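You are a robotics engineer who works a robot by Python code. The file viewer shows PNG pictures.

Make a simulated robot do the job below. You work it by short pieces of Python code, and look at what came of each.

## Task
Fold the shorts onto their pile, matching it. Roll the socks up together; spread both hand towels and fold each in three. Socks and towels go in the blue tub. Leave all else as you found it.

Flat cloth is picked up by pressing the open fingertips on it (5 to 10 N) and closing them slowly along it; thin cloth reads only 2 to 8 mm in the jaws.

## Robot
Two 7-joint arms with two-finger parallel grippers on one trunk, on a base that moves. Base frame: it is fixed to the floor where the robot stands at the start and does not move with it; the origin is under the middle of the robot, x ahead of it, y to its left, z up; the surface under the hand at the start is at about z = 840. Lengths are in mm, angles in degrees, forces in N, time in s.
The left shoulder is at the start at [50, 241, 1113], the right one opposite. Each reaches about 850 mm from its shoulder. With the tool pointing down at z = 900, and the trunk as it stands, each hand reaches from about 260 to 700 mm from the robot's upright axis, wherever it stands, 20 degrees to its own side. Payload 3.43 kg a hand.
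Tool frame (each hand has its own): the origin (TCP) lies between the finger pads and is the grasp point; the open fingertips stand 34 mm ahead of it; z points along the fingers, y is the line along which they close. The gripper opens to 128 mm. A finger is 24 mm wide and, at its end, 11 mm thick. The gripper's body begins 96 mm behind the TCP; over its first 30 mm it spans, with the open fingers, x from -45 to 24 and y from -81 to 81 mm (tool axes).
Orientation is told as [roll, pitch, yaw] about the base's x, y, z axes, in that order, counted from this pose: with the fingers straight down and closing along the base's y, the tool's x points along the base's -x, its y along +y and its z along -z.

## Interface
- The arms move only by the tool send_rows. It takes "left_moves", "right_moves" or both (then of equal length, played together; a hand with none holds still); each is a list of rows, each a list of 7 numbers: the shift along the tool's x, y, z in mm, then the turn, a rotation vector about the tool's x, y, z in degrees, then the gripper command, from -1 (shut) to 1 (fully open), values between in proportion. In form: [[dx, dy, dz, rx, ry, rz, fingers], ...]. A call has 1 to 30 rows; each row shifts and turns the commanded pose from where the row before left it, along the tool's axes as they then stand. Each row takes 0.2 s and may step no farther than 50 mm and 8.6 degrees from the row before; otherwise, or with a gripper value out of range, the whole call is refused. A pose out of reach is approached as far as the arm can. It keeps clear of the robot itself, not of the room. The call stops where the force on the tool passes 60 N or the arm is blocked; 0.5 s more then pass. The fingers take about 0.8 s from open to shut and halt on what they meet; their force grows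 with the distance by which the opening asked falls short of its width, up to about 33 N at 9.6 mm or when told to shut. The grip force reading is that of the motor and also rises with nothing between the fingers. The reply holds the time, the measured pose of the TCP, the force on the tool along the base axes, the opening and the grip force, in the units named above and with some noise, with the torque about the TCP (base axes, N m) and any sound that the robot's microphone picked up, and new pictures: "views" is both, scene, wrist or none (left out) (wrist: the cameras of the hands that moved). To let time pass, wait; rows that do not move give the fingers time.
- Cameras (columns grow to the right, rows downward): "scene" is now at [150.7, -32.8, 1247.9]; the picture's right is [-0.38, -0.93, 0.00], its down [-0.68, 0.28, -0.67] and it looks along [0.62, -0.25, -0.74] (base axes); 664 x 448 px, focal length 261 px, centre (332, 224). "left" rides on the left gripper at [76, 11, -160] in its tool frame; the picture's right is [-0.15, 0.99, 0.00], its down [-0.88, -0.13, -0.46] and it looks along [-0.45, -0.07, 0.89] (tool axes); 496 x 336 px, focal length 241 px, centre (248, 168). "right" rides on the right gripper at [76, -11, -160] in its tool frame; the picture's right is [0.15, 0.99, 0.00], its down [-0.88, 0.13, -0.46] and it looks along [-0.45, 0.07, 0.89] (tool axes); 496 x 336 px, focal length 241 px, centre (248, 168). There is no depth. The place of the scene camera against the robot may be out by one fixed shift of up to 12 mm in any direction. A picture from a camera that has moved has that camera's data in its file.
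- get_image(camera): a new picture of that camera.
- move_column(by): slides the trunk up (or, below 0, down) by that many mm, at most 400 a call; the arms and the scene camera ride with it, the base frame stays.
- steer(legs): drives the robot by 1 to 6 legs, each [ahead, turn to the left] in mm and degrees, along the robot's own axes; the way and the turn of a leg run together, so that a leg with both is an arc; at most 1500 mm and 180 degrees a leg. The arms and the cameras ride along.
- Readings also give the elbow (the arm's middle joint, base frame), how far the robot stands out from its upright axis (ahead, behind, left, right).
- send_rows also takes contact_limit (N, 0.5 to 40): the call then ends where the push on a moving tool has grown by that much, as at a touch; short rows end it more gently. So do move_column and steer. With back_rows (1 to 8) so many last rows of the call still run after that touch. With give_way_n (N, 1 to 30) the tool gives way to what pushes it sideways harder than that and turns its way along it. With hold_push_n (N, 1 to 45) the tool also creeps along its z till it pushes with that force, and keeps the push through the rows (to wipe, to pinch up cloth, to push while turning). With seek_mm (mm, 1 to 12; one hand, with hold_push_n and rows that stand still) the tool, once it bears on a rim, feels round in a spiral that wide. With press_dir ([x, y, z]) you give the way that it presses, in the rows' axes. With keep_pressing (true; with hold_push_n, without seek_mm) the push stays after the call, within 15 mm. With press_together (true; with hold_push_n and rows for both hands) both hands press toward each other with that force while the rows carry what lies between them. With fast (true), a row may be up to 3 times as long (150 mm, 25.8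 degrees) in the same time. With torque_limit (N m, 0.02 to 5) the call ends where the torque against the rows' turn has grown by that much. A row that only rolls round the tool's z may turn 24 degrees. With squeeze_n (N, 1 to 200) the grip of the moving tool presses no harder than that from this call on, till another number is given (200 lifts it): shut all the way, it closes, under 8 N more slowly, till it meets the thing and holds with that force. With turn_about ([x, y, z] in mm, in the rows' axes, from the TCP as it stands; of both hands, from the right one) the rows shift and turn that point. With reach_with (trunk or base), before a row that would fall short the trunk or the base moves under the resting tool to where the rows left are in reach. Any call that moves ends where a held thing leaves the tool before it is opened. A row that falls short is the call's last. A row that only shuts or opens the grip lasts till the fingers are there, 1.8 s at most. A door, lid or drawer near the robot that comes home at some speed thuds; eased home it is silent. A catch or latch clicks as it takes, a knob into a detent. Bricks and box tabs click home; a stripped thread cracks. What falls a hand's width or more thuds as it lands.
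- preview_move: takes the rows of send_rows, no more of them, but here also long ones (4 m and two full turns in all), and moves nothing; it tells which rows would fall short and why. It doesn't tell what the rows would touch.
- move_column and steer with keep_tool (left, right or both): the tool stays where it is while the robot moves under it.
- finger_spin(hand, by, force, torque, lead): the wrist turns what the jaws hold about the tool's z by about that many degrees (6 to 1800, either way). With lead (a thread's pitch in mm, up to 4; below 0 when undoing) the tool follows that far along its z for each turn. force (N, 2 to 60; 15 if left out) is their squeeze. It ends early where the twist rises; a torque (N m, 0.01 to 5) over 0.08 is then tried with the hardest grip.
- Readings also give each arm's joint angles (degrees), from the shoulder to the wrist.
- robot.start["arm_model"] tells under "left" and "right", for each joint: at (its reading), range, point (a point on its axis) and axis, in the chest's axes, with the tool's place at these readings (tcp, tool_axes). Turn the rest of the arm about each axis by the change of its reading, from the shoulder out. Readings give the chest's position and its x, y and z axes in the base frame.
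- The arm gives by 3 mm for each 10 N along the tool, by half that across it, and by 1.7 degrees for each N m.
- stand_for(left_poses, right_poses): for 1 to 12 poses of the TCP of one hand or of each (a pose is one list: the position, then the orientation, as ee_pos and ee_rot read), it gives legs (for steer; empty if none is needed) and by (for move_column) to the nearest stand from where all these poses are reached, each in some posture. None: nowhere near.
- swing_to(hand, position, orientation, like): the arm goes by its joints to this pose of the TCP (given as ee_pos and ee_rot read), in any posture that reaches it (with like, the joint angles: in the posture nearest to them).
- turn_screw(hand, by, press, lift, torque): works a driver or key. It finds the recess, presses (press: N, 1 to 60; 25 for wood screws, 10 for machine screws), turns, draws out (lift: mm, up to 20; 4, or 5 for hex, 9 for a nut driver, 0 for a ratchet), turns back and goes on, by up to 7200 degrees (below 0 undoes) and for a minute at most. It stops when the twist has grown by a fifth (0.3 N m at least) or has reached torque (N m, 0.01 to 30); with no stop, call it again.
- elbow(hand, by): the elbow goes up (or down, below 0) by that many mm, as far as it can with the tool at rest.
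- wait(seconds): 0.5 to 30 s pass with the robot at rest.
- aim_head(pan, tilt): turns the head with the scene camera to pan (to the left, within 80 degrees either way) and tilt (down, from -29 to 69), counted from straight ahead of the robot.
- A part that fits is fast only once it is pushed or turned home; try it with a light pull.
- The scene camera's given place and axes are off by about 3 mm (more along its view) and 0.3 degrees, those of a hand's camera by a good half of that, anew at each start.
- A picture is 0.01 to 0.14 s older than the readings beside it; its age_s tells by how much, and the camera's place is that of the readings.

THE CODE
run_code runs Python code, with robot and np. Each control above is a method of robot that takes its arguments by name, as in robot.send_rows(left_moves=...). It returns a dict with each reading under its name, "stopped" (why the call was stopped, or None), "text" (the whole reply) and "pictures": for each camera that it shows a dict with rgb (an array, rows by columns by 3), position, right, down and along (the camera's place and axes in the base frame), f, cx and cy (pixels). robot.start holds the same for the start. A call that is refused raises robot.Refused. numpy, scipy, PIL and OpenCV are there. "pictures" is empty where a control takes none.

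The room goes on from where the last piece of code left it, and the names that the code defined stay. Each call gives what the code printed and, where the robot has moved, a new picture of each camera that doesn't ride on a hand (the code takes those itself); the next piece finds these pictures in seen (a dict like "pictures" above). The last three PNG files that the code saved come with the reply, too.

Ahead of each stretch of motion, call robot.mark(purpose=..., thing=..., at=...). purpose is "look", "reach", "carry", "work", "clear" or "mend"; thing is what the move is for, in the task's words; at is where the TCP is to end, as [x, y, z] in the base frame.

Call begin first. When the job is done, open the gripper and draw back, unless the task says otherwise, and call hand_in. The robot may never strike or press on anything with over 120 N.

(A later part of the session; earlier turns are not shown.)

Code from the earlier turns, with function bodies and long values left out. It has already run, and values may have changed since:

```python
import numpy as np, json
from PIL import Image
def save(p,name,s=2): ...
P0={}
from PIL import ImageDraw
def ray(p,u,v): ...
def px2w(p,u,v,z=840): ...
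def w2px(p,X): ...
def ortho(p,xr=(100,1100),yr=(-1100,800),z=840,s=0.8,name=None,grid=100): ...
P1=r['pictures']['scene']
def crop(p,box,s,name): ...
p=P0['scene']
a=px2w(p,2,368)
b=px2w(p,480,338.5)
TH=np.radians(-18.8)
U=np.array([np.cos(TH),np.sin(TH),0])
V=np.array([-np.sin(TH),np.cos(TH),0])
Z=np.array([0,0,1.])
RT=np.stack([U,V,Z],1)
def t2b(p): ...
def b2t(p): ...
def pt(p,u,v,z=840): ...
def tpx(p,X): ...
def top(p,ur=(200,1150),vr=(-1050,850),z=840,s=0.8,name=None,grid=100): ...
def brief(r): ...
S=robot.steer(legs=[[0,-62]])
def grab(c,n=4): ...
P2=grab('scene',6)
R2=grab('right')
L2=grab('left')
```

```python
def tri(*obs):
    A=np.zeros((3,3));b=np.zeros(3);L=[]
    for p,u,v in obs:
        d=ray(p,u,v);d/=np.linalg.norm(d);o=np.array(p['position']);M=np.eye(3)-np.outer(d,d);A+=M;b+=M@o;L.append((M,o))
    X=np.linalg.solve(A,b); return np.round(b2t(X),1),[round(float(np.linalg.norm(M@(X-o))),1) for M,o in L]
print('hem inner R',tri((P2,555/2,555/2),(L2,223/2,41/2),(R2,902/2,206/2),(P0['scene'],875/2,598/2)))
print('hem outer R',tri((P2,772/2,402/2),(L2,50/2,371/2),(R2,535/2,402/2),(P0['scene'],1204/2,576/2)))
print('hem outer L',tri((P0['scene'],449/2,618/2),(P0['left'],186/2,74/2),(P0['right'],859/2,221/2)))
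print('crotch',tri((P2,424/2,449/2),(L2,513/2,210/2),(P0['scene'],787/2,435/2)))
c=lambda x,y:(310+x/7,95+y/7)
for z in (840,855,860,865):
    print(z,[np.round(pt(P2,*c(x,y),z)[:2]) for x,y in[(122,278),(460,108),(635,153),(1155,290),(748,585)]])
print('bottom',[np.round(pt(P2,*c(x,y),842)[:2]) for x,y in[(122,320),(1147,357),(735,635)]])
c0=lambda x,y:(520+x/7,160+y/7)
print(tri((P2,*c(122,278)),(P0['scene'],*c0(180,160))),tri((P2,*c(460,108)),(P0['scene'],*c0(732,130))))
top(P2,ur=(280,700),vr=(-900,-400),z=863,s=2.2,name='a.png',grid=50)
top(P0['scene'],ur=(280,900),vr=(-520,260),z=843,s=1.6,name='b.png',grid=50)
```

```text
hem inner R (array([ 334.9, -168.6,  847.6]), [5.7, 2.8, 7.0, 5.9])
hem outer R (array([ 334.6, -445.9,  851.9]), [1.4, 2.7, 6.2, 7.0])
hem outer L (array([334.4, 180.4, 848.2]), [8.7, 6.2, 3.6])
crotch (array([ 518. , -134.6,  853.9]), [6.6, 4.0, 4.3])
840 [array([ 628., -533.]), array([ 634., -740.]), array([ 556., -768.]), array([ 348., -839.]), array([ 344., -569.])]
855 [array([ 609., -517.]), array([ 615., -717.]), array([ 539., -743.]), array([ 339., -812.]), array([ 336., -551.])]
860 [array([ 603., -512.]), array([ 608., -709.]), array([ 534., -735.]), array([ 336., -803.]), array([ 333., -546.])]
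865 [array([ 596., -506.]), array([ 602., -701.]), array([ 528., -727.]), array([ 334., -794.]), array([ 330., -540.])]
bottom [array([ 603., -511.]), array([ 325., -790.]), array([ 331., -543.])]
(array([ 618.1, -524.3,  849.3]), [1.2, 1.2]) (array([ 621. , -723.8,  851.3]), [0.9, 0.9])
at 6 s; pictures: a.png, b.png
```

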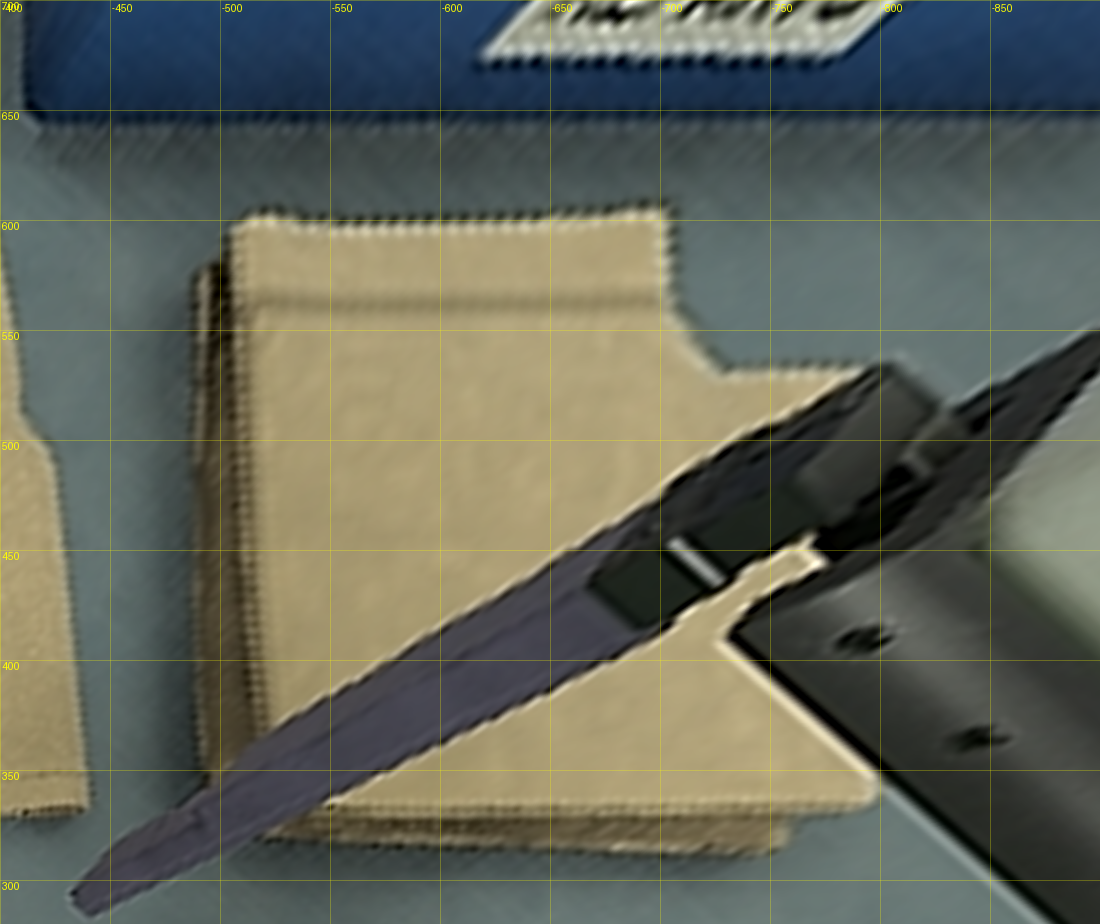

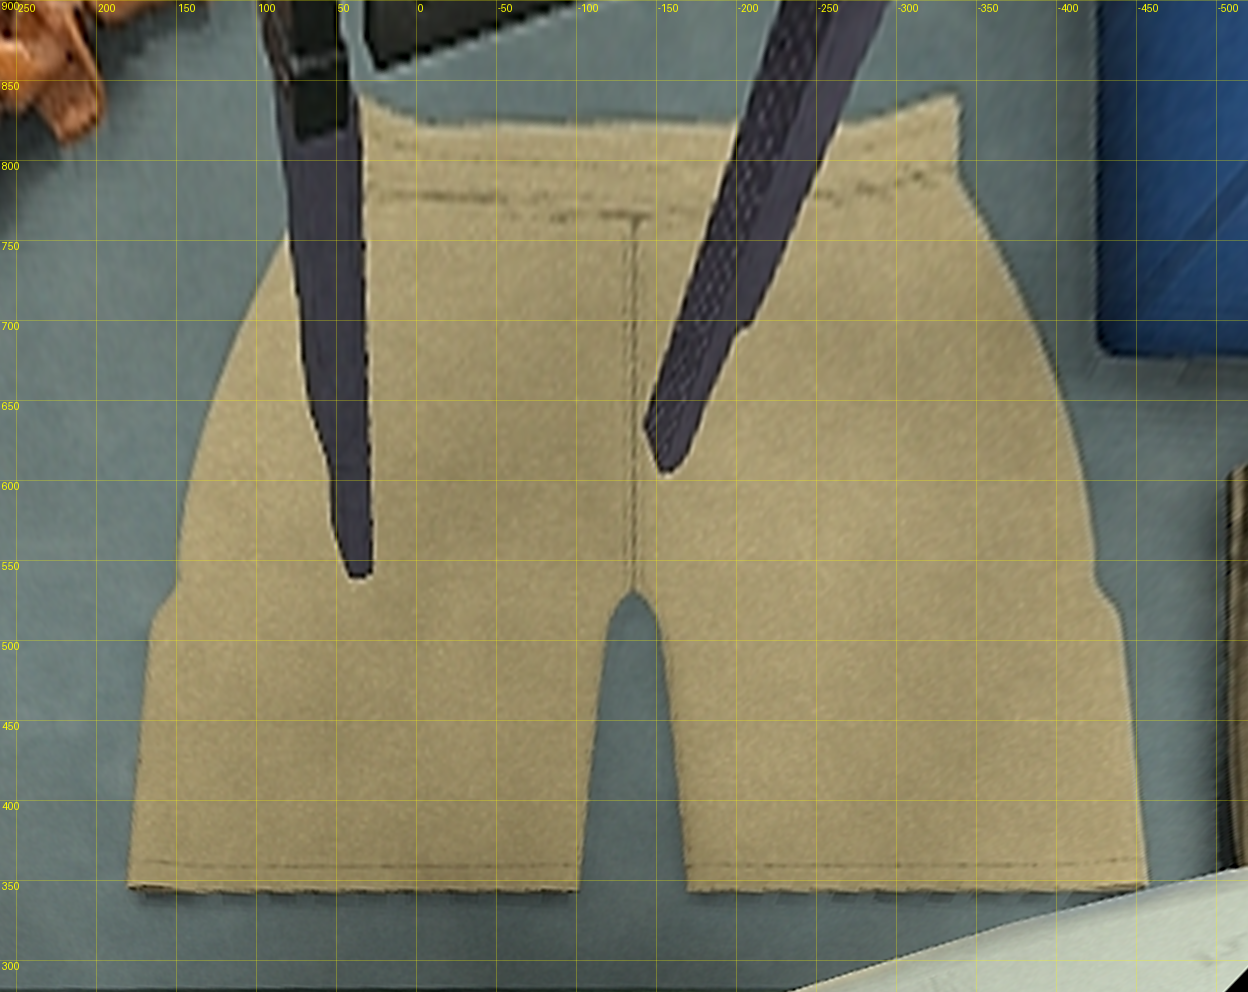

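```python
print('hem inner R',tri((L2,223/2,41/2),(R2,902/2,206/2)))
print('hem outer R',tri((L2,50/2,371/2),(R2,535/2,402/2)))
print('hem outer L',tri((P0['left'],186/2,74/2),(P0['right'],859/2,221/2)))
from scipy.spatial.transform import Rotation as Rot
from scipy.optimize import least_squares
R0=np.diag([-1.,1,-1])
def rpy2R(e): return Rot.from_euler('xyz',e,degrees=True).as_matrix()@R0
def R2rpy(R): return Rot.from_matrix(R@R0.T).as_euler('xyz',degrees=True)
# draw predicted fingertips
im=Image.fromarray(P2['rgb']).resize((664*4,448*4),Image.BICUBIC); d=ImageDraw.Draw(im)
for h in('left','right'):
    R=rpy2R(S[h+'_ee_rot']);o=np.array(S[h+'_ee_pos'])
    for sy in(-1,1):
        for x in(-12,12):
            for y in(64,75):
                u,v,_=w2px(P2,o+R@np.array([x,sy*y,34])); d.ellipse([u*4-2,v*4-2,u*4+2,v*4+2],fill=(255,0,0))
a=im.crop((480,580,1040,780)).resize((1120,400));b=im.crop((1540,700,2100,900)).resize((1120,400))
o=Image.new('RGB',(1120,800));o.paste(a,(0,0));o.paste(b,(0,400));o.save('a.png')
```

```text
hem inner R (array([ 330.6, -167.4,  841.7]), [0.5, 0.5])
hem outer R (array([ 330.3, -448.4,  848.4]), [0.7, 0.7])
hem outer L (array([330.3, 183. , 843.8]), [0.1, 0.1])
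at 6 s; pictures: a.png
```

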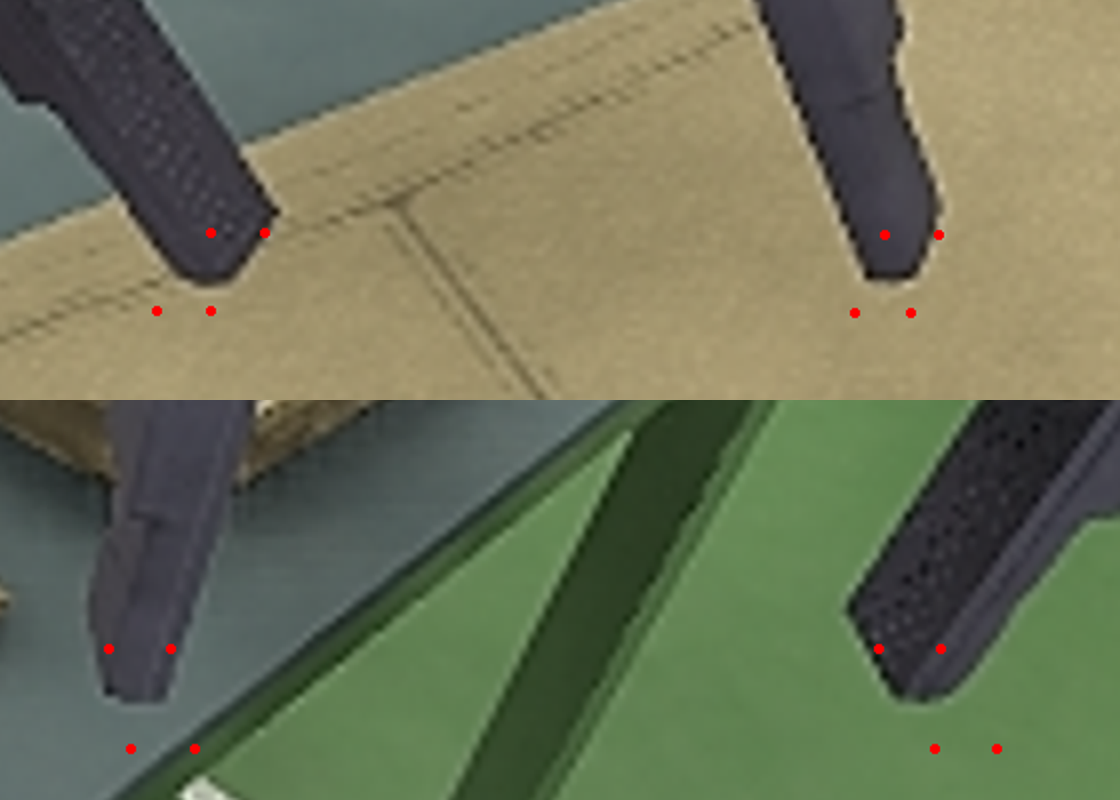

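```python
def wz(p,u,v): return px2w(p,u,v,843)
hiR=(wz(L2,223/2,41/2)+wz(R2,902/2,206/2))/2; hoR=(wz(L2,50/2,371/2)+wz(R2,535/2,402/2))/2; hoL=(wz(P0['left'],93,37)+wz(P0['right'],429.5,110.5))/2; cr=wz(L2,513/2,210/2)
print([np.round(b2t(x),1) for x in(hiR,hoR,hoL,cr)])
def tips(r,h):
    R=rpy2R(r[h+'_ee_rot']);o=np.array(r[h+'_ee_pos']); w=r[h+'_grip_width']/2+5
    return [o+R@np.array([8,s*w,34]) for s in(1,-1)]
obs=[(P2,-60.2,hiR,277.5,277.5),(P2,-60.2,hoR,386,201),(P2,-60.2,cr,212,224.5),
     (P0['scene'],-0.2,hiR,437.5,299),(P0['scene'],-0.2,hoR,602,288),(P0['scene'],-0.2,hoL,224.5,309),(P0['scene'],-0.2,cr,393.5,217.5)]
tl=tips(S,'left');tr=tips(S,'right')
obs+=[(P2,-60.2,tl[0],120+210/8,145+282/8),(P2,-60.2,tl[1],120+888/8,145+278/8),(P2,-60.2,tr[0],385+137/8,175+298/8),(P2,-60.2,tr[1],385+925/8,175+298/8)]
t0=tips(robot.start,'right'); obs+=[(P0['scene'],-0.2,t0[0],627/2,436/2),(P0['scene'],-0.2,t0[1],787/2,389/2)]
def adj(p,hd,x):
    q=dict(p); q['position']=np.array(p['position'])+Rot.from_euler('z',hd,degrees=True).apply(x[:3])
    C=np.stack([p['right'],p['down'],p['along']],1)@Rot.from_rotvec(np.radians(x[3:6])).as_matrix()
    q['right'],q['down'],q['along']=C.T; return q
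def res(x):
    o=[]
    for p,hd,X,u,v in obs:
        a,b,_=w2px(adj(p,hd,x),X); o+=[a-u,b-v]
    return np.r_[o,x[3:6]/0.3*0.7]
f=least_squares(res,np.zeros(6)); print(f.x.round(2),res(f.x).round(1)); CAL=f.x
```

```text
[array([ 330.4, -167.6,  843. ]), array([ 330.7, -452.5,  843. ]), array([330.3, 183. , 843. ]), array([ 518.4, -132.4,  843. ])]
[-2.1  -0.36  7.35 -1.44 -0.07  0.33] [ 1.6  1.   2.6 -2.3 -0.9  0.5 -0.8  0.4 -1.4  1.2 -0.9  3.5 -1.6 -0.2
  0.6 -1.   0.9 -1.   1.9 -0.3  0.6 -0.9 -1.5  0.9  0.2 -0.3 -3.4 -0.2
  0.8]
at 6 s; pictures: none, as the robot has not moved
```

```python
def res2(x,rw=0.7):
    o=[]
    for p,hd,X,u,v in obs:
        a,b,_=w2px(adj(p,hd,x),X); r2=((a-332)**2+(b-224)**2)/261**2; k=1+x[6]*r2+x[7]
        o+=[332+(a-332)*k-u,224+(b-224)*k-v]
    return np.r_[o,x[3:6]/0.3*rw,x[7]*100]
f=least_squares(res2,np.zeros(8)); print(f.x.round(3),res2(f.x).round(1))
f=least_squares(lambda x:res2(x,3),np.zeros(8)); print(f.x.round(3),res2(f.x).round(1))
for p in(P0['scene'],P1,P2): print(p['position'],p['along'])
print(S['chest position'],S['chest axes'],S['head pan, tilt'])
```

```text
[ 2.463 -0.399 -1.835 -1.125  0.033  0.261  0.007 -0.029] [ 1.3  0.8  1.5 -1.5 -0.5  0.7 -0.7 -0.  -0.6  1.4 -0.2  3.  -1.9  0.1
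  0.3 -1.1  0.9 -0.8  1.3 -0.3  0.1 -0.8 -0.8  0.4  0.4 -0.5 -2.6  0.1
  0.6 -2.9]
[ 7.4200e-01 -1.5900e-01 -1.1121e+01 -1.4400e-01  3.0000e-02  1.0700e-01
  3.0000e-03 -4.1000e-02] [ 1.   1.1  1.5 -0.2 -0.2  1.1 -0.6  0.5 -0.8  2.1 -1.5  3.  -2.2  1.1
  1.1 -1.6  1.3 -1.1  1.7 -1.   0.6 -1.2 -1.1 -0.4  0.2 -0.6 -0.3  0.1
  0.3 -4.1]
[ 150.7  -32.8 1247.9] [ 0.624  -0.2537 -0.7391]
[ 113.6  -81.6 1256.8] [ 0.3501 -0.6557 -0.669 ]
[  77.4 -133.9 1244.3] [ 0.3208 -0.5565 -0.7664]
[0.2, 0.1, 1112.8] [[0.4991, -0.8665, 0.0], [0.8665, 0.4991, -0.0002], [0.0002, 0.0002, 1.0]] [0.0, 50.0]
at 6 s; pictures: none, as the robot has not moved
```

```python
s0=P0['scene']
pts={'hiR':[(P2,-60.2,277.5,277.5),(s0,-0.2,437.5,299),(L2,None,111.5,20.5),(R2,None,451,103)],
'hoR':[(P2,-60.2,386,201),(s0,-0.2,602,288),(L2,None,25,185.5),(R2,None,267.5,201)],
'hoL':[(s0,-0.2,224.5,309),(P0['left'],None,93,37),(P0['right'],None,429.5,110.5)],
'cr':[(P2,-60.2,212,224.5),(s0,-0.2,393.5,217.5),(P1,-0.2,238,257),(L2,None,256.5,105)],
'hiL':[(P2,-60.2,240.5,304),(s0,-0.2,396.5,301)],
'sk1':[(s0,-0.2,172.5,276.5),(P0['left'],None,184.5,111)],
'sk2':[(s0,-0.2,152,298.5),(P0['left'],None,204,84)],
'sk3':[(s0,-0.2,198,212.5),(P0['left'],None,178,208.5)],
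'sk4':[(s0,-0.2,183,227),(P0['left'],None,193.5,190.5)],
'wL':[(P2,-60.2,68.5,188),(P1,-0.2,97,225)],
'wR':[(P2,-60.2,232,129.5),(P1,-0.2,249,169),(s0,-0.2,438.5,140)]}
keys=list(pts)
def res3(x):
    o=[]
    for i,k in enumerate(keys):
        X=np.array([x[7+2*i],x[8+2*i],x[6]])
        for p,hd,u,v in pts[k]:
            a,b,_=w2px(p if hd is None else adj(p,hd,x),X); o+=[a-u,b-v]
    return np.r_[o,x[3:6]/0.3,x[:3]/9]
x0=np.r_[np.zeros(6),843,np.concatenate([px2w(pts[k][0][0],*pts[k][0][2:],843)[:2] for k in keys])]
f=least_squares(res3,x0); print(f.x[:7].round(2),res3(f.x).round(1))
for i,k in enumerate(keys): print(k,b2t([f.x[7+2*i],f.x[8+2*i],0]).round())
print(res(f.x[:6]).round(1)[14:26])
```

```text
[-3.0900e+00  2.3900e+00  5.7300e+00 -1.1800e+00 -2.2000e-01  9.0000e-02
  8.4405e+02] [ 2.5  0.5  0.5 -0.3  0.1 -0.4  1.9  1.2  3.4 -1.5 -0.5  1.6  3.1 -1.1
 -0.3 -0.4  0.6  2.   0.1  0.7 -0.2  0.5  0.8  0.1  0.1 -0.2 -0.5  0.1
  0.2 -0.1  1.6  0.2 -1.4 -0.8 -1.1  1.  -1.   0.9 -1.7  0.3 -1.5  0.6
 -1.  -0.1 -0.8  0.1 -1.7 -0.6 -1.3 -0.   1.3 -0.4 -1.3  0.4 -0.2 -0.4
 -0.1 -0.   0.2  0.5 -3.9 -0.7  0.3 -0.3  0.3  0.6]
hiR [ 332. -167.    0.]
hoR [ 332. -449.    0.]
hoL [331. 183.   0.]
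cr [ 518. -132.    0.]
hiL [333. -95.   0.]
sk1 [399. 291.   0.]
sk2 [360. 313.   0.]
sk3 [558. 291.   0.]
sk4 [519. 312.   0.]
wL [833.  64.   0.]
wR [ 808. -325.    0.]
[ 3.3 -1.7  3.4 -1.3  4.7 -0.1  3.8 -0.3  0.6  0.3  2.3 -0.5]
at 6 s; pictures: none, as the robot has not moved
```

```python
CAL=np.array([-2.6,1.2,6.5,-1.25,-0.15,0.15])
def sc(p,hd): return adj(p,hd,CAL)
s0c=sc(s0,-0.2);P2c=sc(P2,-60.2)
print('legs',pt(P2c,425,270,0).round(),pt(s0c,140,416,0).round())
for z in(0,100,250): print('base bit',px2w(P0['right'],375,4,z).round(),px2w(P0['right'],395,2,z).round())
print('table edge',pt(P2c,500,147).round(),pt(P2c,200,385).round(),pt(s0c,2,368).round(),pt(s0c,82,121).round())
print('tub',[pt(P2c,x/2,y/2).round() for x,y in[(577,279),(820,170)]])
for z in (920,930,940,950): print(z,[pt(P2c,x/2,y/2,z).round() for x,y in[(571,224),(827,118),(691,73),(444,141)]])
crop(R2,(320,0,440,40),8,'a.png')
top(s0c,ur=(200,1150),vr=(-600,950),s=0.95,z=843,name='b.png')
```

```text
legs [ 303. -923.    0.] [299. 762.   0.]
base bit [112. 298.   0.] [ 94. 375.   0.]
base bit [131. 257. 100.] [115. 327. 100.]
base bit [159. 195. 250.] [145. 255. 250.]
table edge [ 267. -818.  840.] [272.   2. 840.] [268. 485. 840.] [1002.  779.  840.]
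tub [array([ 664., -421.,  840.]), array([ 653., -933.,  840.])]
920 [array([ 659., -421.,  920.]), array([ 660., -931.,  920.]), array([ 972., -918.,  920.]), array([ 996., -419.,  920.])]
930 [array([ 643., -412.,  930.]), array([ 644., -906.,  930.]), array([ 946., -893.,  930.]), array([ 969., -409.,  930.])]
940 [array([ 626., -402.,  940.]), array([ 627., -881.,  940.]), array([ 920., -868.,  940.]), array([ 942., -399.,  940.])]
950 [array([ 610., -392.,  950.]), array([ 611., -856.,  950.]), array([ 895., -844.,  950.]), array([ 916., -390.,  950.])]
at 6 s; pictures: a.png, b.png
```

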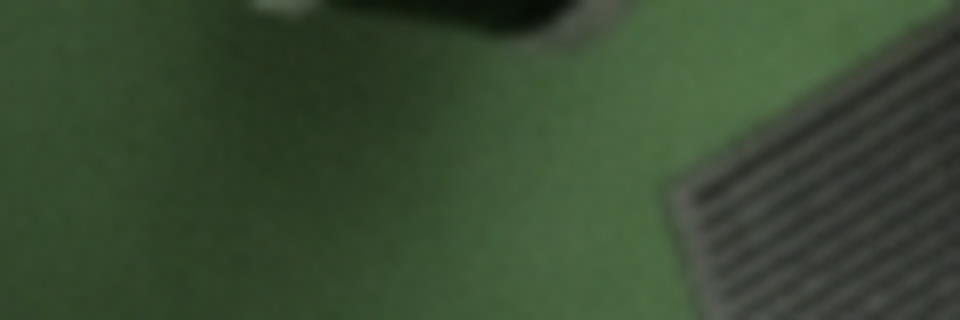

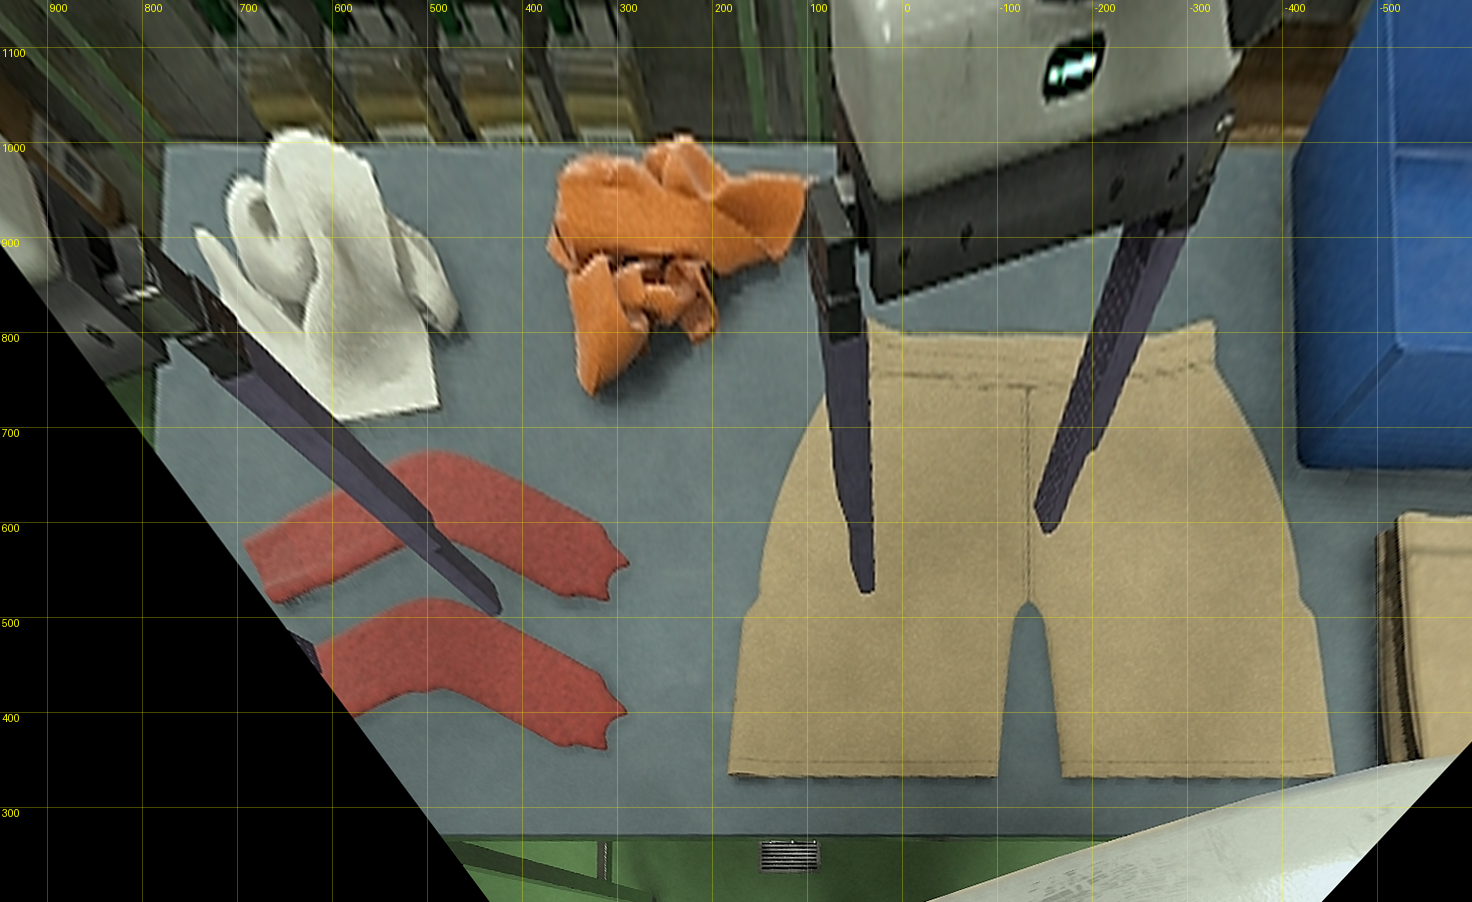

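```python
from scipy.spatial.transform import Slerp
from scipy.interpolate import PchipInterpolator
HS=('left','right')
def Rz(a): return Rot.from_euler('z',a,degrees=True).as_matrix()
def ori(yaw=0,lean=0,az=0):
    """tool in table frame: yaw about z; then fingers lean by `lean` deg toward azimuth az"""
    ax=np.array([np.sin(np.radians(az)),-np.cos(np.radians(az)),0])
    return Rot.from_rotvec(ax*np.radians(lean)).as_matrix()@Rz(yaw)@R0
def cur(h): return b2t(S[h+'_ee_pos']),RT.T@rpy2R(S[h+'_ee_rot'])
def basep():
    x,y,hd=S['robot x, y, heading']; return b2t([x,y,0]),hd+18.8
def tip2tcp(p,R): return np.asarray(p,float)-R[:,2]*34
GR={'left':1.0,'right':1.0}
def gw(w): return float(np.clip(w/64-1,-1,1))
def torows(p0,R0_,seq):
    rows=[]
    for p,R,g in seq:
        rows.append([*map(float,R0_.T@(p-p0)),*map(float,np.degrees(Rot.from_matrix(R0_.T@R).as_rotvec())),float(np.clip(g,-1,1))]); p0,R0_=p,R
    return rows
def plan(W,step=40,rstep=7.5,ease=True,nmin=1,start=None):
    """W: {hand:[(p,R,g),...]} same length; smooth path through the waypoints"""
    hs=list(W); K=len(W[hs[0]]); F={}
    for h in hs:
        p0,Rc=start[h] if start else cur(h); L=[(p0,Rc,GR[h])]
        for w in W[h]:
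            a=L[-1]; L.append((a[0] if w[0] is None else np.asarray(w[0],float),a[1] if w[1] is None else w[1],a[2] if w[2] is None else w[2]))
        F[h]=L
    d=np.array([max(max(np.linalg.norm(F[h][k+1][0]-F[h][k][0])/step,np.degrees(Rot.from_matrix(F[h][k][1].T@F[h][k+1][1]).magnitude())/rstep,0.2) for h in hs) for k in range(K)])
    T=np.r_[0,np.cumsum(d)]
    n=max(nmin,int(np.ceil(T[-1]+(1 if ease else 0))))
    while True:
        w=np.ones(n)
        if ease and n>=4: w[0]=0.55;w[-1]=0.45
        ts=np.minimum(np.cumsum(w)/w.sum()*T[-1],T[-1]); out={};seqs={}
        for h in hs:
            P=PchipInterpolator(T,np.array([x[0] for x in F[h]]))(ts); Rs=Slerp(T,Rot.from_matrix([x[1] for x in F[h]]))(ts).as_matrix(); G=np.interp(ts,T,[x[2] for x in F[h]])
            seqs[h]=list(zip(P,Rs,G)); out[h]=torows(F[h][0][0],F[h][0][1],seqs[h])
        if all(np.linalg.norm(r[:3])<49.5 and np.linalg.norm(r[3:6])<8.5 for h in hs for r in out[h]): break
        n+=1
    return out,seqs
def send(rows,show=True,**kw):
    global S
    n=len(next(iter(rows.values()))); k=int(np.ceil(n/30)); m=int(np.ceil(n/k))
    for i in range(0,n,m):
        S=robot.send_rows(**{h+'_moves':rows[h][i:i+m] for h in rows},**kw)
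        for h in rows: GR[h]=rows[h][min(i+m,n)-1][6]
        if S['stopped']: break
    if show: brief(S)
    return S
def go(W,step=40,rstep=7.5,ease=True,nmin=1,show=True,**kw):
    rows,_=plan(W,step,rstep,ease,nmin); return send(rows,show,**kw)
def asif(p,R,stand):
    """pose that has now the same place against the robot as (p,R) would have from stand=(u,v,heading)"""
    b,hd=basep(); M=Rz(hd-stand[2]); return b+M@(np.asarray(p,float)-np.array([stand[0],stand[1],0])),M@R
def prev(W,stand=None):
    a={}
    for h in W:
        seq=[(*(asif(p,R,stand) if stand is not None else (np.asarray(p,float),R)),GR[h]) for p,R,*_ in W[h]]
        a[h+'_moves']=torows(*cur(h),seq)
    r=robot.preview_move(**a); print(r['text']); return r
def mark(purpose,thing,p): robot.mark(purpose=purpose,thing=thing,at=[round(float(x)) for x in t2b(p)])
def TP(tip,R,g=None): return (tip2tcp(tip,R),R,g)
# own arm model
AM=robot.start['arm_model']
def fk(h,q):
    m=AM[h];R=np.eye(3);t=np.zeros(3);pts=[]
    for i in range(7):
        a=np.array(m['axis'][i]);p=np.array(m['point'][i]);pts.append(R@p+t)
        Ri=Rot.from_rotvec(a/np.linalg.norm(a)*np.radians(q[i]-m['at'][i])).as_matrix()
        t=R@(p-Ri@p)+t;R=R@Ri
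    return R@np.array(m['tcp'])+t,R@np.array(m['tool_axes']).T,pts
def ik(h,p,R,stand=None,q0=None,cz=None):
    if stand is None: b,hd=basep()
    else: b,hd=np.array([stand[0],stand[1],0]),stand[2]
    M=Rz(-hd);pc=M@(np.asarray(p)-b)-[0,0,cz or S['chest position'][2]];Rc=M@R
    q0=np.array(S[h+'_joint angles'] if q0 is None else q0,float);lo,hi=np.array(AM[h]['range']).T
    def f(q):
        a,B,_=fk(h,q); return np.r_[a-pc,200*Rot.from_matrix(B.T@Rc).as_rotvec(),0.02*(q-q0)]
    s=least_squares(f,np.clip(q0,lo+1,hi-1),bounds=(lo,hi)); e=f(s.x)
    return s.x.round(),round(float(np.linalg.norm(e[:6])),1),np.round(fk(h,s.x)[2][3])
st=(10,440,-90)
RL=ori(0,30,0);RR=ori(180,20,0)
for h,tp in(('left',TP([795,55,843],RL)),('right',TP([350,175,843],RR))): print(h,ik(h,tp[0],tp[1],st))
prev({'left':[TP([600,0,980],ori(-45,15,0)),TP([795,55,900],RL),TP([795,55,843],RL)],'right':[TP([150,50,980],ori(-135,10,0)),TP([350,175,900],RR),TP([350,175,843],RR)]},st);
```

```text
left (array([ 100.,   83., -109.,   67., -115.,   75., -100.]), 0.0, array([105., 547.,   3.]))
right (array([  83.,  -23.,  -90.,   81., -103.,   65.,   14.]), 36.5, array([ 325., -102.,  -36.]))
right hand would fall short: row 2, 3 (row 2: the arm would meet the robot's body; short by 128.0 mm and 24.0 degrees; no clear posture reaches the last pose from here; it does with the tool turned by [15.0, -26.0, 0.0] degrees about the base axes; with reach_with the robot looks for a place from which the rows are in reach)
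at 6 s; pictures: scene
```

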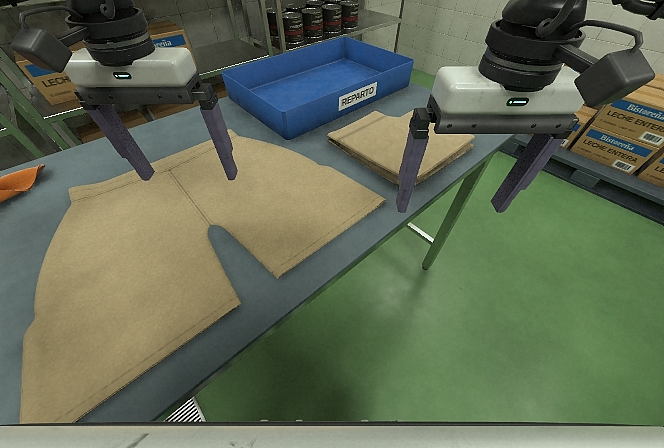

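```python
def pv(W,stand=None):
    a={}
    for h in W:
        seq=[(*(asif(p,R,stand) if stand is not None else (np.asarray(p,float),R)),GR[h]) for p,R,*_ in W[h]]
        a[h+'_moves']=torows(*cur(h),seq)
    return robot.preview_move(**a)['text']
for st in[(10,500,-90),(50,450,-90),(50,520,-90),(90,480,-90),(40,450,-80)]:
  for ln in(30,40,50):
    RR=ori(180,ln,0);tp=TP([350,175,843],RR)
    print(st,ln,ik('right',tp[0],tp[1],st)[:2],pv({'right':[TP([100,100,980],ori(-135,10,0)),TP([350,175,900],RR),tp]},st)[:150])
```

```text
(10, 500, -90) 30 (array([  82.,  -23.,  -90.,   71., -100.,   60.,    4.]), 4.1) right hand would fall short: row 2, 3 (row 2: the arm would meet the robot's body; short by 55.0 mm and 10.0 degrees; no clear posture reaches the las
(10, 500, -90) 40 (array([  71.,  -17.,  -85.,   79., -113.,   57.,    5.]), 0.0) every row is in reach
(10, 500, -90) 50 (array([  57.,  -12.,  -77.,   86., -124.,   54.,   -1.]), 0.0) every row is in reach
(50, 450, -90) 30 (array([  76.,  -18.,  -87.,   88., -111.,   68.,   16.]), 0.0) every row is in reach
(50, 450, -90) 40 (array([  61.,  -11.,  -80.,   97., -126.,   68.,   11.]), 0.0) every row is in reach
(50, 450, -90) 50 (array([  47.,   -7.,  -75.,  102., -135.,   64.,    3.]), 0.0) every row is in reach
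(50, 520, -90) 30 (array([ 86., -16., -92.,  77., -96.,  58.,   4.]), 0.0) every row is in reach
(50, 520, -90) 40 (array([  71.,   -9.,  -84.,   85., -111.,   57.,    3.]), 0.0) every row is in reach
(50, 520, -90) 50 (array([  58.,   -4.,  -77.,   91., -120.,   54.,   -3.]), 0.0) every row is in reach
(90, 480, -90) 30 (array([  77.,   -9.,  -86.,   93., -109.,   67.,   12.]), 0.0) every row is in reach
(90, 480, -90) 40 (array([  63.,   -3.,  -79.,  101., -121.,   66.,    8.]), 0.0) every row is in reach
(90, 480, -90) 50 (array([  50.,    2.,  -73.,  106., -128.,   62.,    0.]), 0.0) every row is in reach
(40, 450, -80) 30 (array([  73.,  -10.,  -83.,   94., -117.,   73.,   22.]), 0.0) every row is in reach
(40, 450, -80) 40 (array([  58.,   -5.,  -76.,  102., -131.,   72.,   17.]), 0.0) every row is in reach
(40, 450, -80) 50 (array([  43.,   -1.,  -70.,  108., -141.,   68.,    8.]), 0.0) every row is in reach
at 6 s; pictures: scene
```

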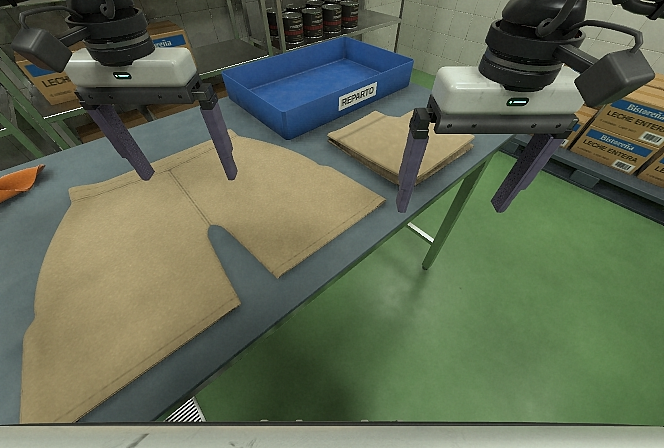

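```python
def shot(name='a.png',ur=(200,1100),vr=(-950,850),s=0.85,z=843,n=3):
    p=sc(grab('scene',n),S['robot x, y, heading'][2]); top(p,ur,vr,z,s,name); return p
mark('reach','shorts',[795,55,900])
robot.aim_head(pan=35,tilt=50)
S=robot.steer(legs=[[0,-63.5],[-455,14.5]]); brief(S); print(S['stands out'])
P3=shot(vr=(-600,600),s=1.1)
```

```text
t 13.4 stopped None
left [ 286.6  -44.2 1000.5] [0.1, 0.0, -109.0] F [-1.3, 0.4, -1.1] w 127.9 gf 0.1 q [110.8, 44.0, -96.8, 92.9, -74.8, 97.0, -131.1] elb [ 499.  164. 1195.]
right [-115.6   35.  1005.7] [-0.1, -0.1, -109.1] F [0.7, 0.4, 1.0] w 127.9 gf 0.1 q [111.5, 43.1, -91.8, 109.8, -70.9, 96.8, -112.4] elb [-382.  167. 1200.]
base [ 58. 438.] -90.3 chest z 1112.8
[530.0, 280.0, 510.0, 500.0]
at 13 s; pictures: scene, a.png
```

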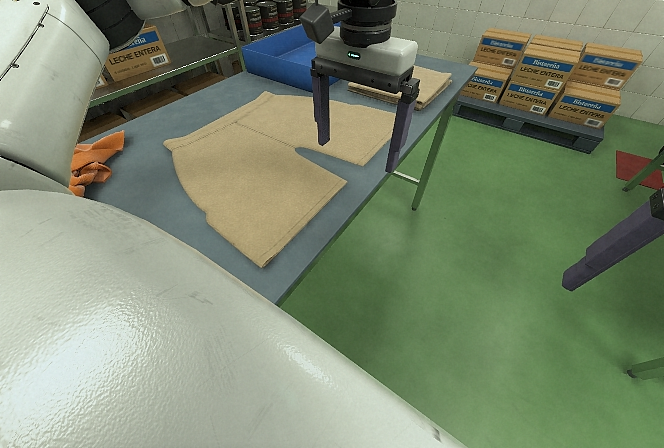

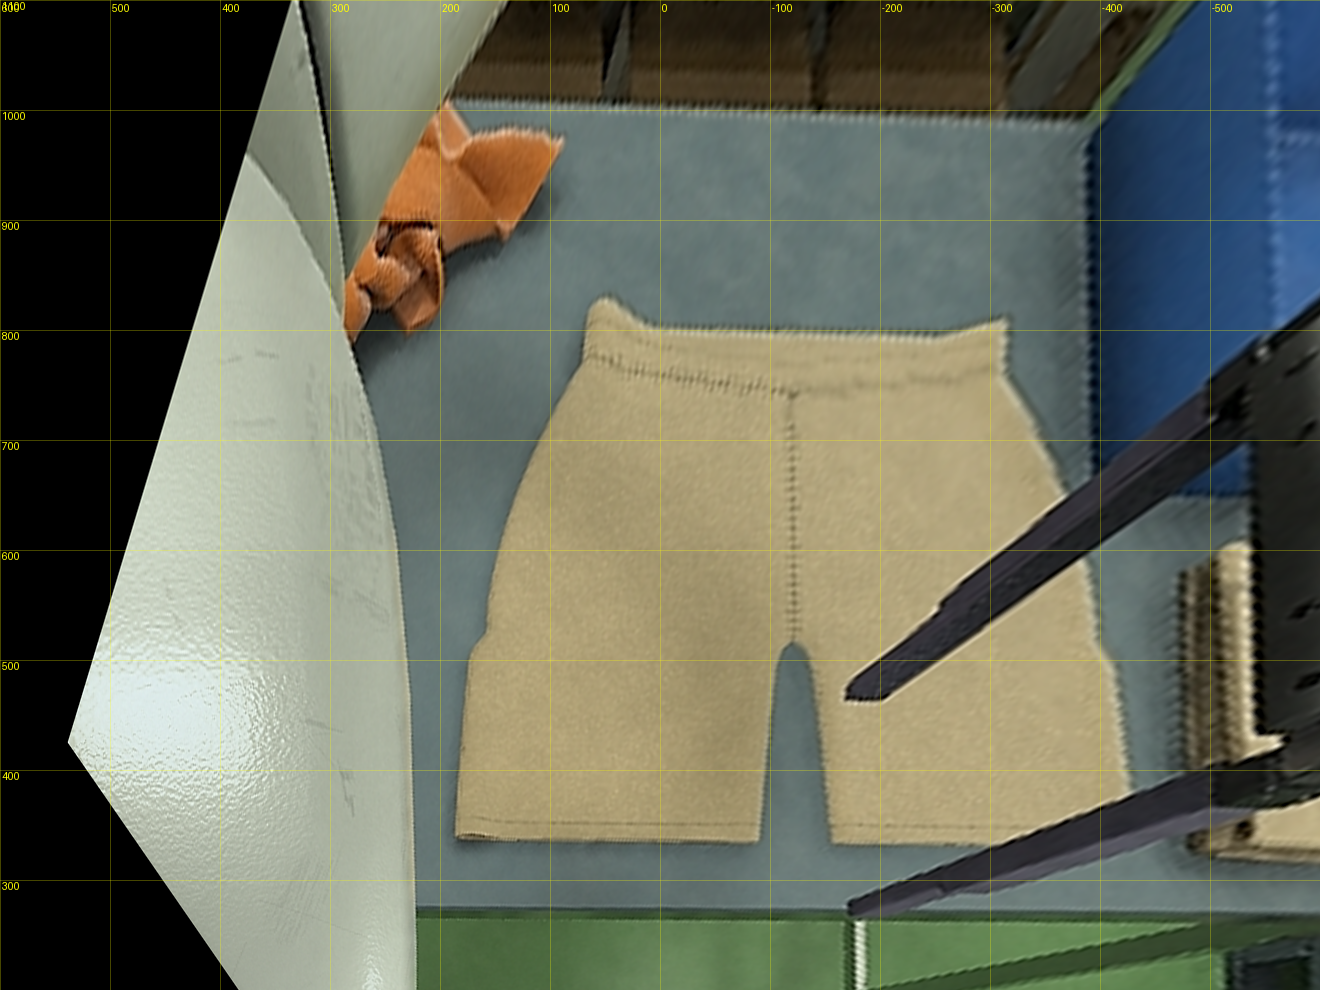

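```python
P3r=grab('scene',4); hd3=S['robot x, y, heading'][2]
crop(P3r,(150,80,410,280),5,'a.png')
crop(P2,(0,110,400,330),4,'b.png')
```

```text
at 13 s; pictures: a.png, b.png
```

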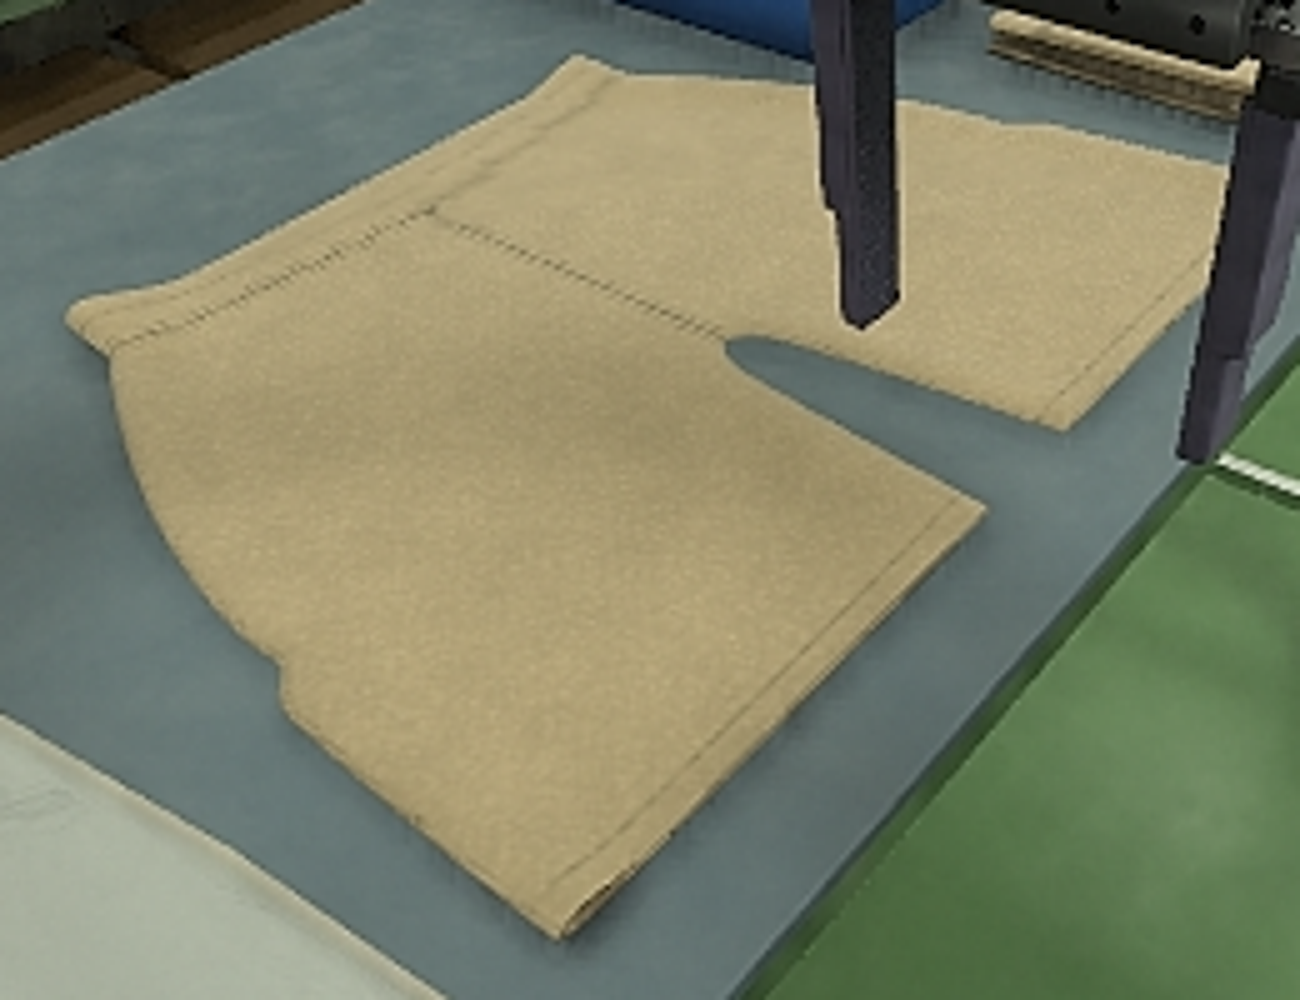

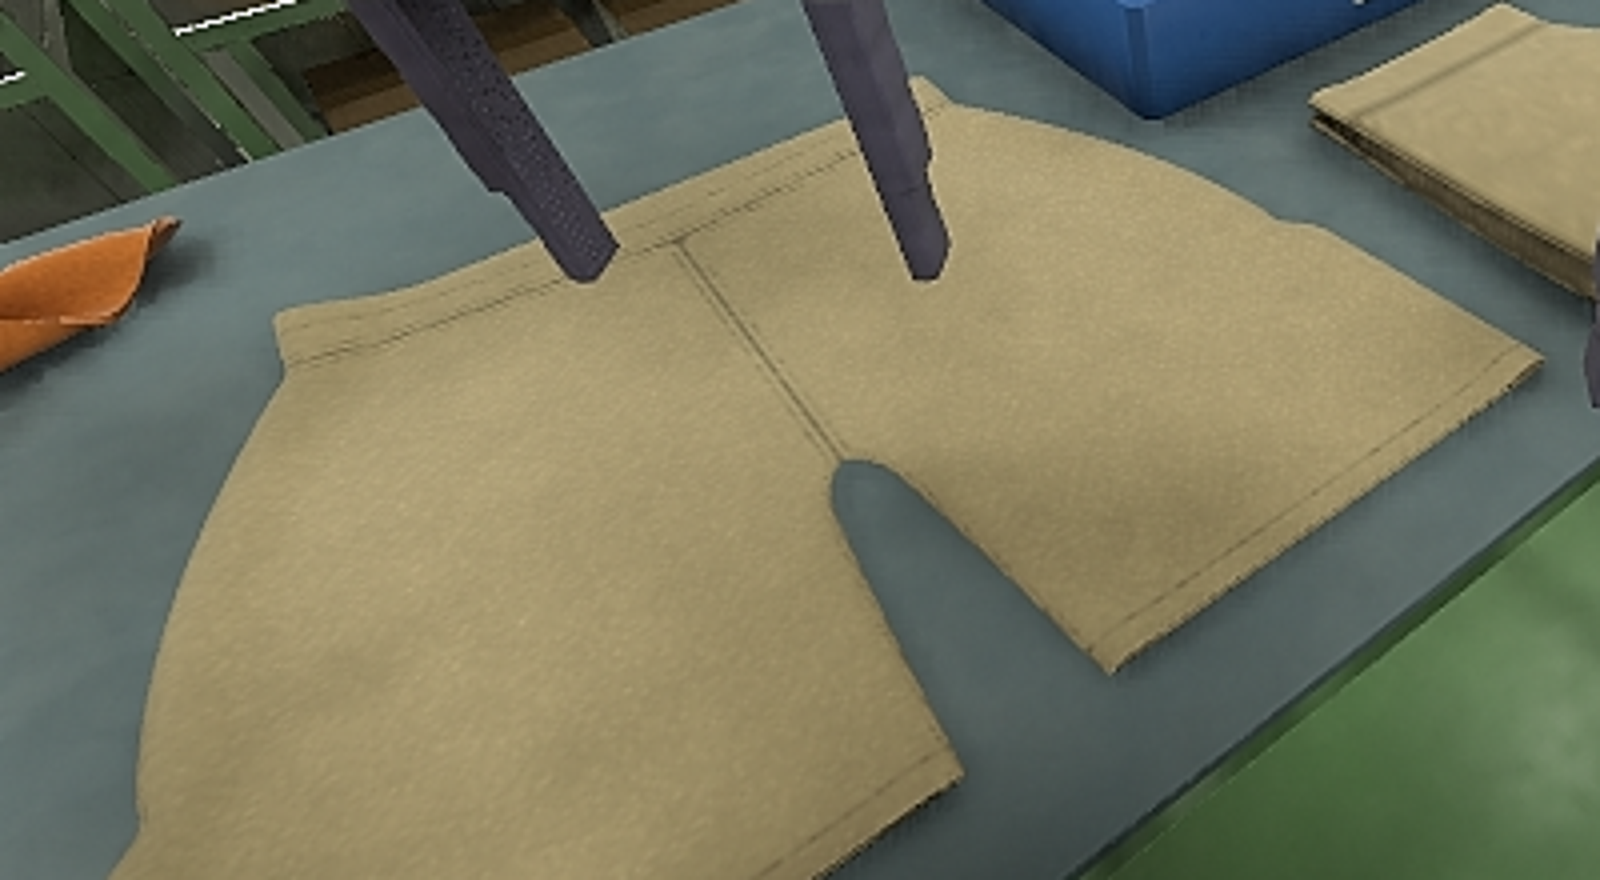

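```python
c3=lambda x,y:(P3r,hd3,150+x/5,80+y/5); c2=lambda x,y:(P2,-60.2,x/4,110+y/4)
pts['hiR'][0]=c2(1112,672);pts['hiR'].append(c3(1064,429))
pts['hoR'][0]=c2(1545,359)
pts['hoL'].append(c3(560,936))
pts['cr'][0]=c2(845,460);pts['cr'].append(c3(727,342))
pts['hiL'][0]=c2(964,773);pts['hiL'].append(c3(989,508))
pts['wR']=pts['wR'][1:]+[c3(578,55)]
pts['wL'][0]=c2(275,315)
pts['fly']=[c2(680,240),c3(432,208),(s0,-0.2,375.5,157)]
pts['nR']=[c2(1278,220),c3(1000,124)]
pts['nL']=[c2(138,822),c3(279,662)]
keys=list(pts)
def adj2(p,hd,x):
    q=adj(p,hd,x); q['f']=p['f']*(1+x[6]); return q
def res4(x,fw):
    o=[]
    for i,k in enumerate(keys):
        X=np.array([x[9+2*i],x[10+2*i],x[8]])
        for p,hd,u,v in pts[k]:
            q=p if hd is None else adj2(p,hd,x)
            a,b,_=w2px(q,X)
            if hd is not None:
                kk=1+x[7]*((a-332)**2+(b-224)**2)/261**2;a=332+(a-332)*kk;b=224+(b-224)*kk
            o+=[a-u,b-v]
    return np.r_[o,x[3:6]/0.3,x[:3]/9,x[6]*fw[0],x[7]*fw[1]]
x0=np.r_[np.zeros(8),843,np.concatenate([px2w(pts[k][0][0],*pts[k][0][2:],843)[:2] for k in keys])]
for fw in[(1e4,1e4),(10,1e4),(10,10)]:
    f=least_squares(res4,x0,args=(fw,)); np.set_printoptions(suppress=True,linewidth=160); print(fw,f.x[:9].round(3),'rms',np.sqrt(np.mean(f.fun**2)).round(2)); 
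    print({k:tuple(b2t([f.x[9+2*i],f.x[10+2*i],0])[:2].round().astype(int).tolist()) for i,k in enumerate(keys)})
print(f.fun.round(1))
```

```text
(10000.0, 10000.0) [ -0.833   4.686   5.723  -1.2     0.133   0.064  -0.     -0.    843.663] rms 1.26
{'hiR': (332, -167), 'hoR': (332, -451), 'hoL': (332, 183), 'cr': (518, -132), 'hiL': (335, -96), 'sk1': (399, 291), 'sk2': (360, 312), 'sk3': (559, 291), 'sk4': (520, 312), 'wL': (828, 60), 'wR': (809, -326), 'fly': (742, -131), 'nR': (523, -410), 'nL': (530, 154)}
(10, 10000.0) [  2.719   0.751  -7.759  -0.651  -0.071   0.115  -0.035  -0.    843.87 ] rms 0.9
{'hiR': (331, -167), 'hoR': (331, -451), 'hoL': (331, 183), 'cr': (519, -131), 'hiL': (333, -97), 'sk1': (399, 291), 'sk2': (360, 312), 'sk3': (559, 292), 'sk4': (519, 313), 'wL': (837, 68), 'wR': (825, -333), 'fly': (751, -132), 'nR': (526, -417), 'nL': (528, 155)}
(10, 10) [  2.847   0.538  -8.774  -0.597  -0.101   0.101  -0.035  -0.004 843.863] rms 0.9
{'hiR': (331, -167), 'hoR': (331, -451), 'hoL': (331, 183), 'cr': (519, -131), 'hiL': (333, -97), 'sk1': (399, 291), 'sk2': (360, 312), 'sk3': (559, 292), 'sk4': (519, 313), 'wL': (838, 70), 'wR': (826, -332), 'fly': (752, -132), 'nR': (526, -417), 'nL': (528, 156)}
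[ 0.7  0.1  0.6 -0.4 -0.3 -0.4  1.4  1.   0.9 -0.4  2.   0.2 -0.9  1.2  2.5 -0.5 -1.5 -0.1  0.1  1.7  0.2  1.1 -0.5  0.7  1.7  0.7  0.3  0.2 -1.3  0.1  1.4
 -1.1  0.8 -0.5  0.9 -0.8  0.3  0.7 -0.3 -0.7  0.4 -0.9 -1.1  0.8 -1.   0.8 -2.   0.1 -1.7  0.5 -0.3  0.3 -0.3  0.3 -1.1 -0.3 -0.8  0.1 -0.2  0.1  0.2 -0.1
  1.7 -1.6 -1.9 -0.   0.4  0.9  1.  -0.3  0.4  0.6 -1.4 -0.7 -0.3 -0.4  0.4  0.4  0.2  0.6 -0.4 -0.8 -2.  -0.3  0.3  0.3  0.1 -1.  -0.3 -0. ]
at 13 s; pictures: none, as the robot has not moved
```

```python
CAL=np.array([2.7,0.75,-7.8,-0.65,-0.07,0.115,-0.035])
def sc(p,hd): return adj2(p,hd,CAL)
RL=ori(0,28,0);RR=ori(180,32,0)
W={'left':[TP([560,10,950],ori(-45,14,0),0.3),TP([795,38,885],RL,gw(44))],'right':[TP([150,100,950],ori(-135,16,0),0.3),TP([350,153,885],RR,gw(44))]}
print(pv(W))
mark('reach','shorts',[795,38,880])
go(W,step=46,rstep=8)
def wl(h,name,s=2):
    p=grab(h,3); save(p,name,s); return p
La=wl('left','a.png');Ra=wl('right','b.png')
```

```text
every row is in reach
t 16.6 stopped None
left [779.5  38.2 914.3] [0.2, -28.1, -18.9] F [0.2, -0.6, -3.1] w 43.7 gf 0.1 q [106.4, 83.1, -107.2, 74.6, -115.8, 85.7, -97.5] elb [ 603.  331. 1124.]
right [331.7 153.6 913.4] [-0.3, 32.0, 161.0] F [0.3, -0.2, 0.4] w 44.2 gf 0.0 q [106.7, -16.2, -102.2, 90.7, -83.1, 42.5, 18.0] elb [ -79.  109. 1193.]
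base [ 58. 438.] -90.3 chest z 1113.6
  >> left joints allow a turn about the tool's z of: [70.0, -270.0]
  >> right joints allow a turn about the tool's z of: [40.0, -190.0]
at 17 s; pictures: scene, a.png, b.png
```

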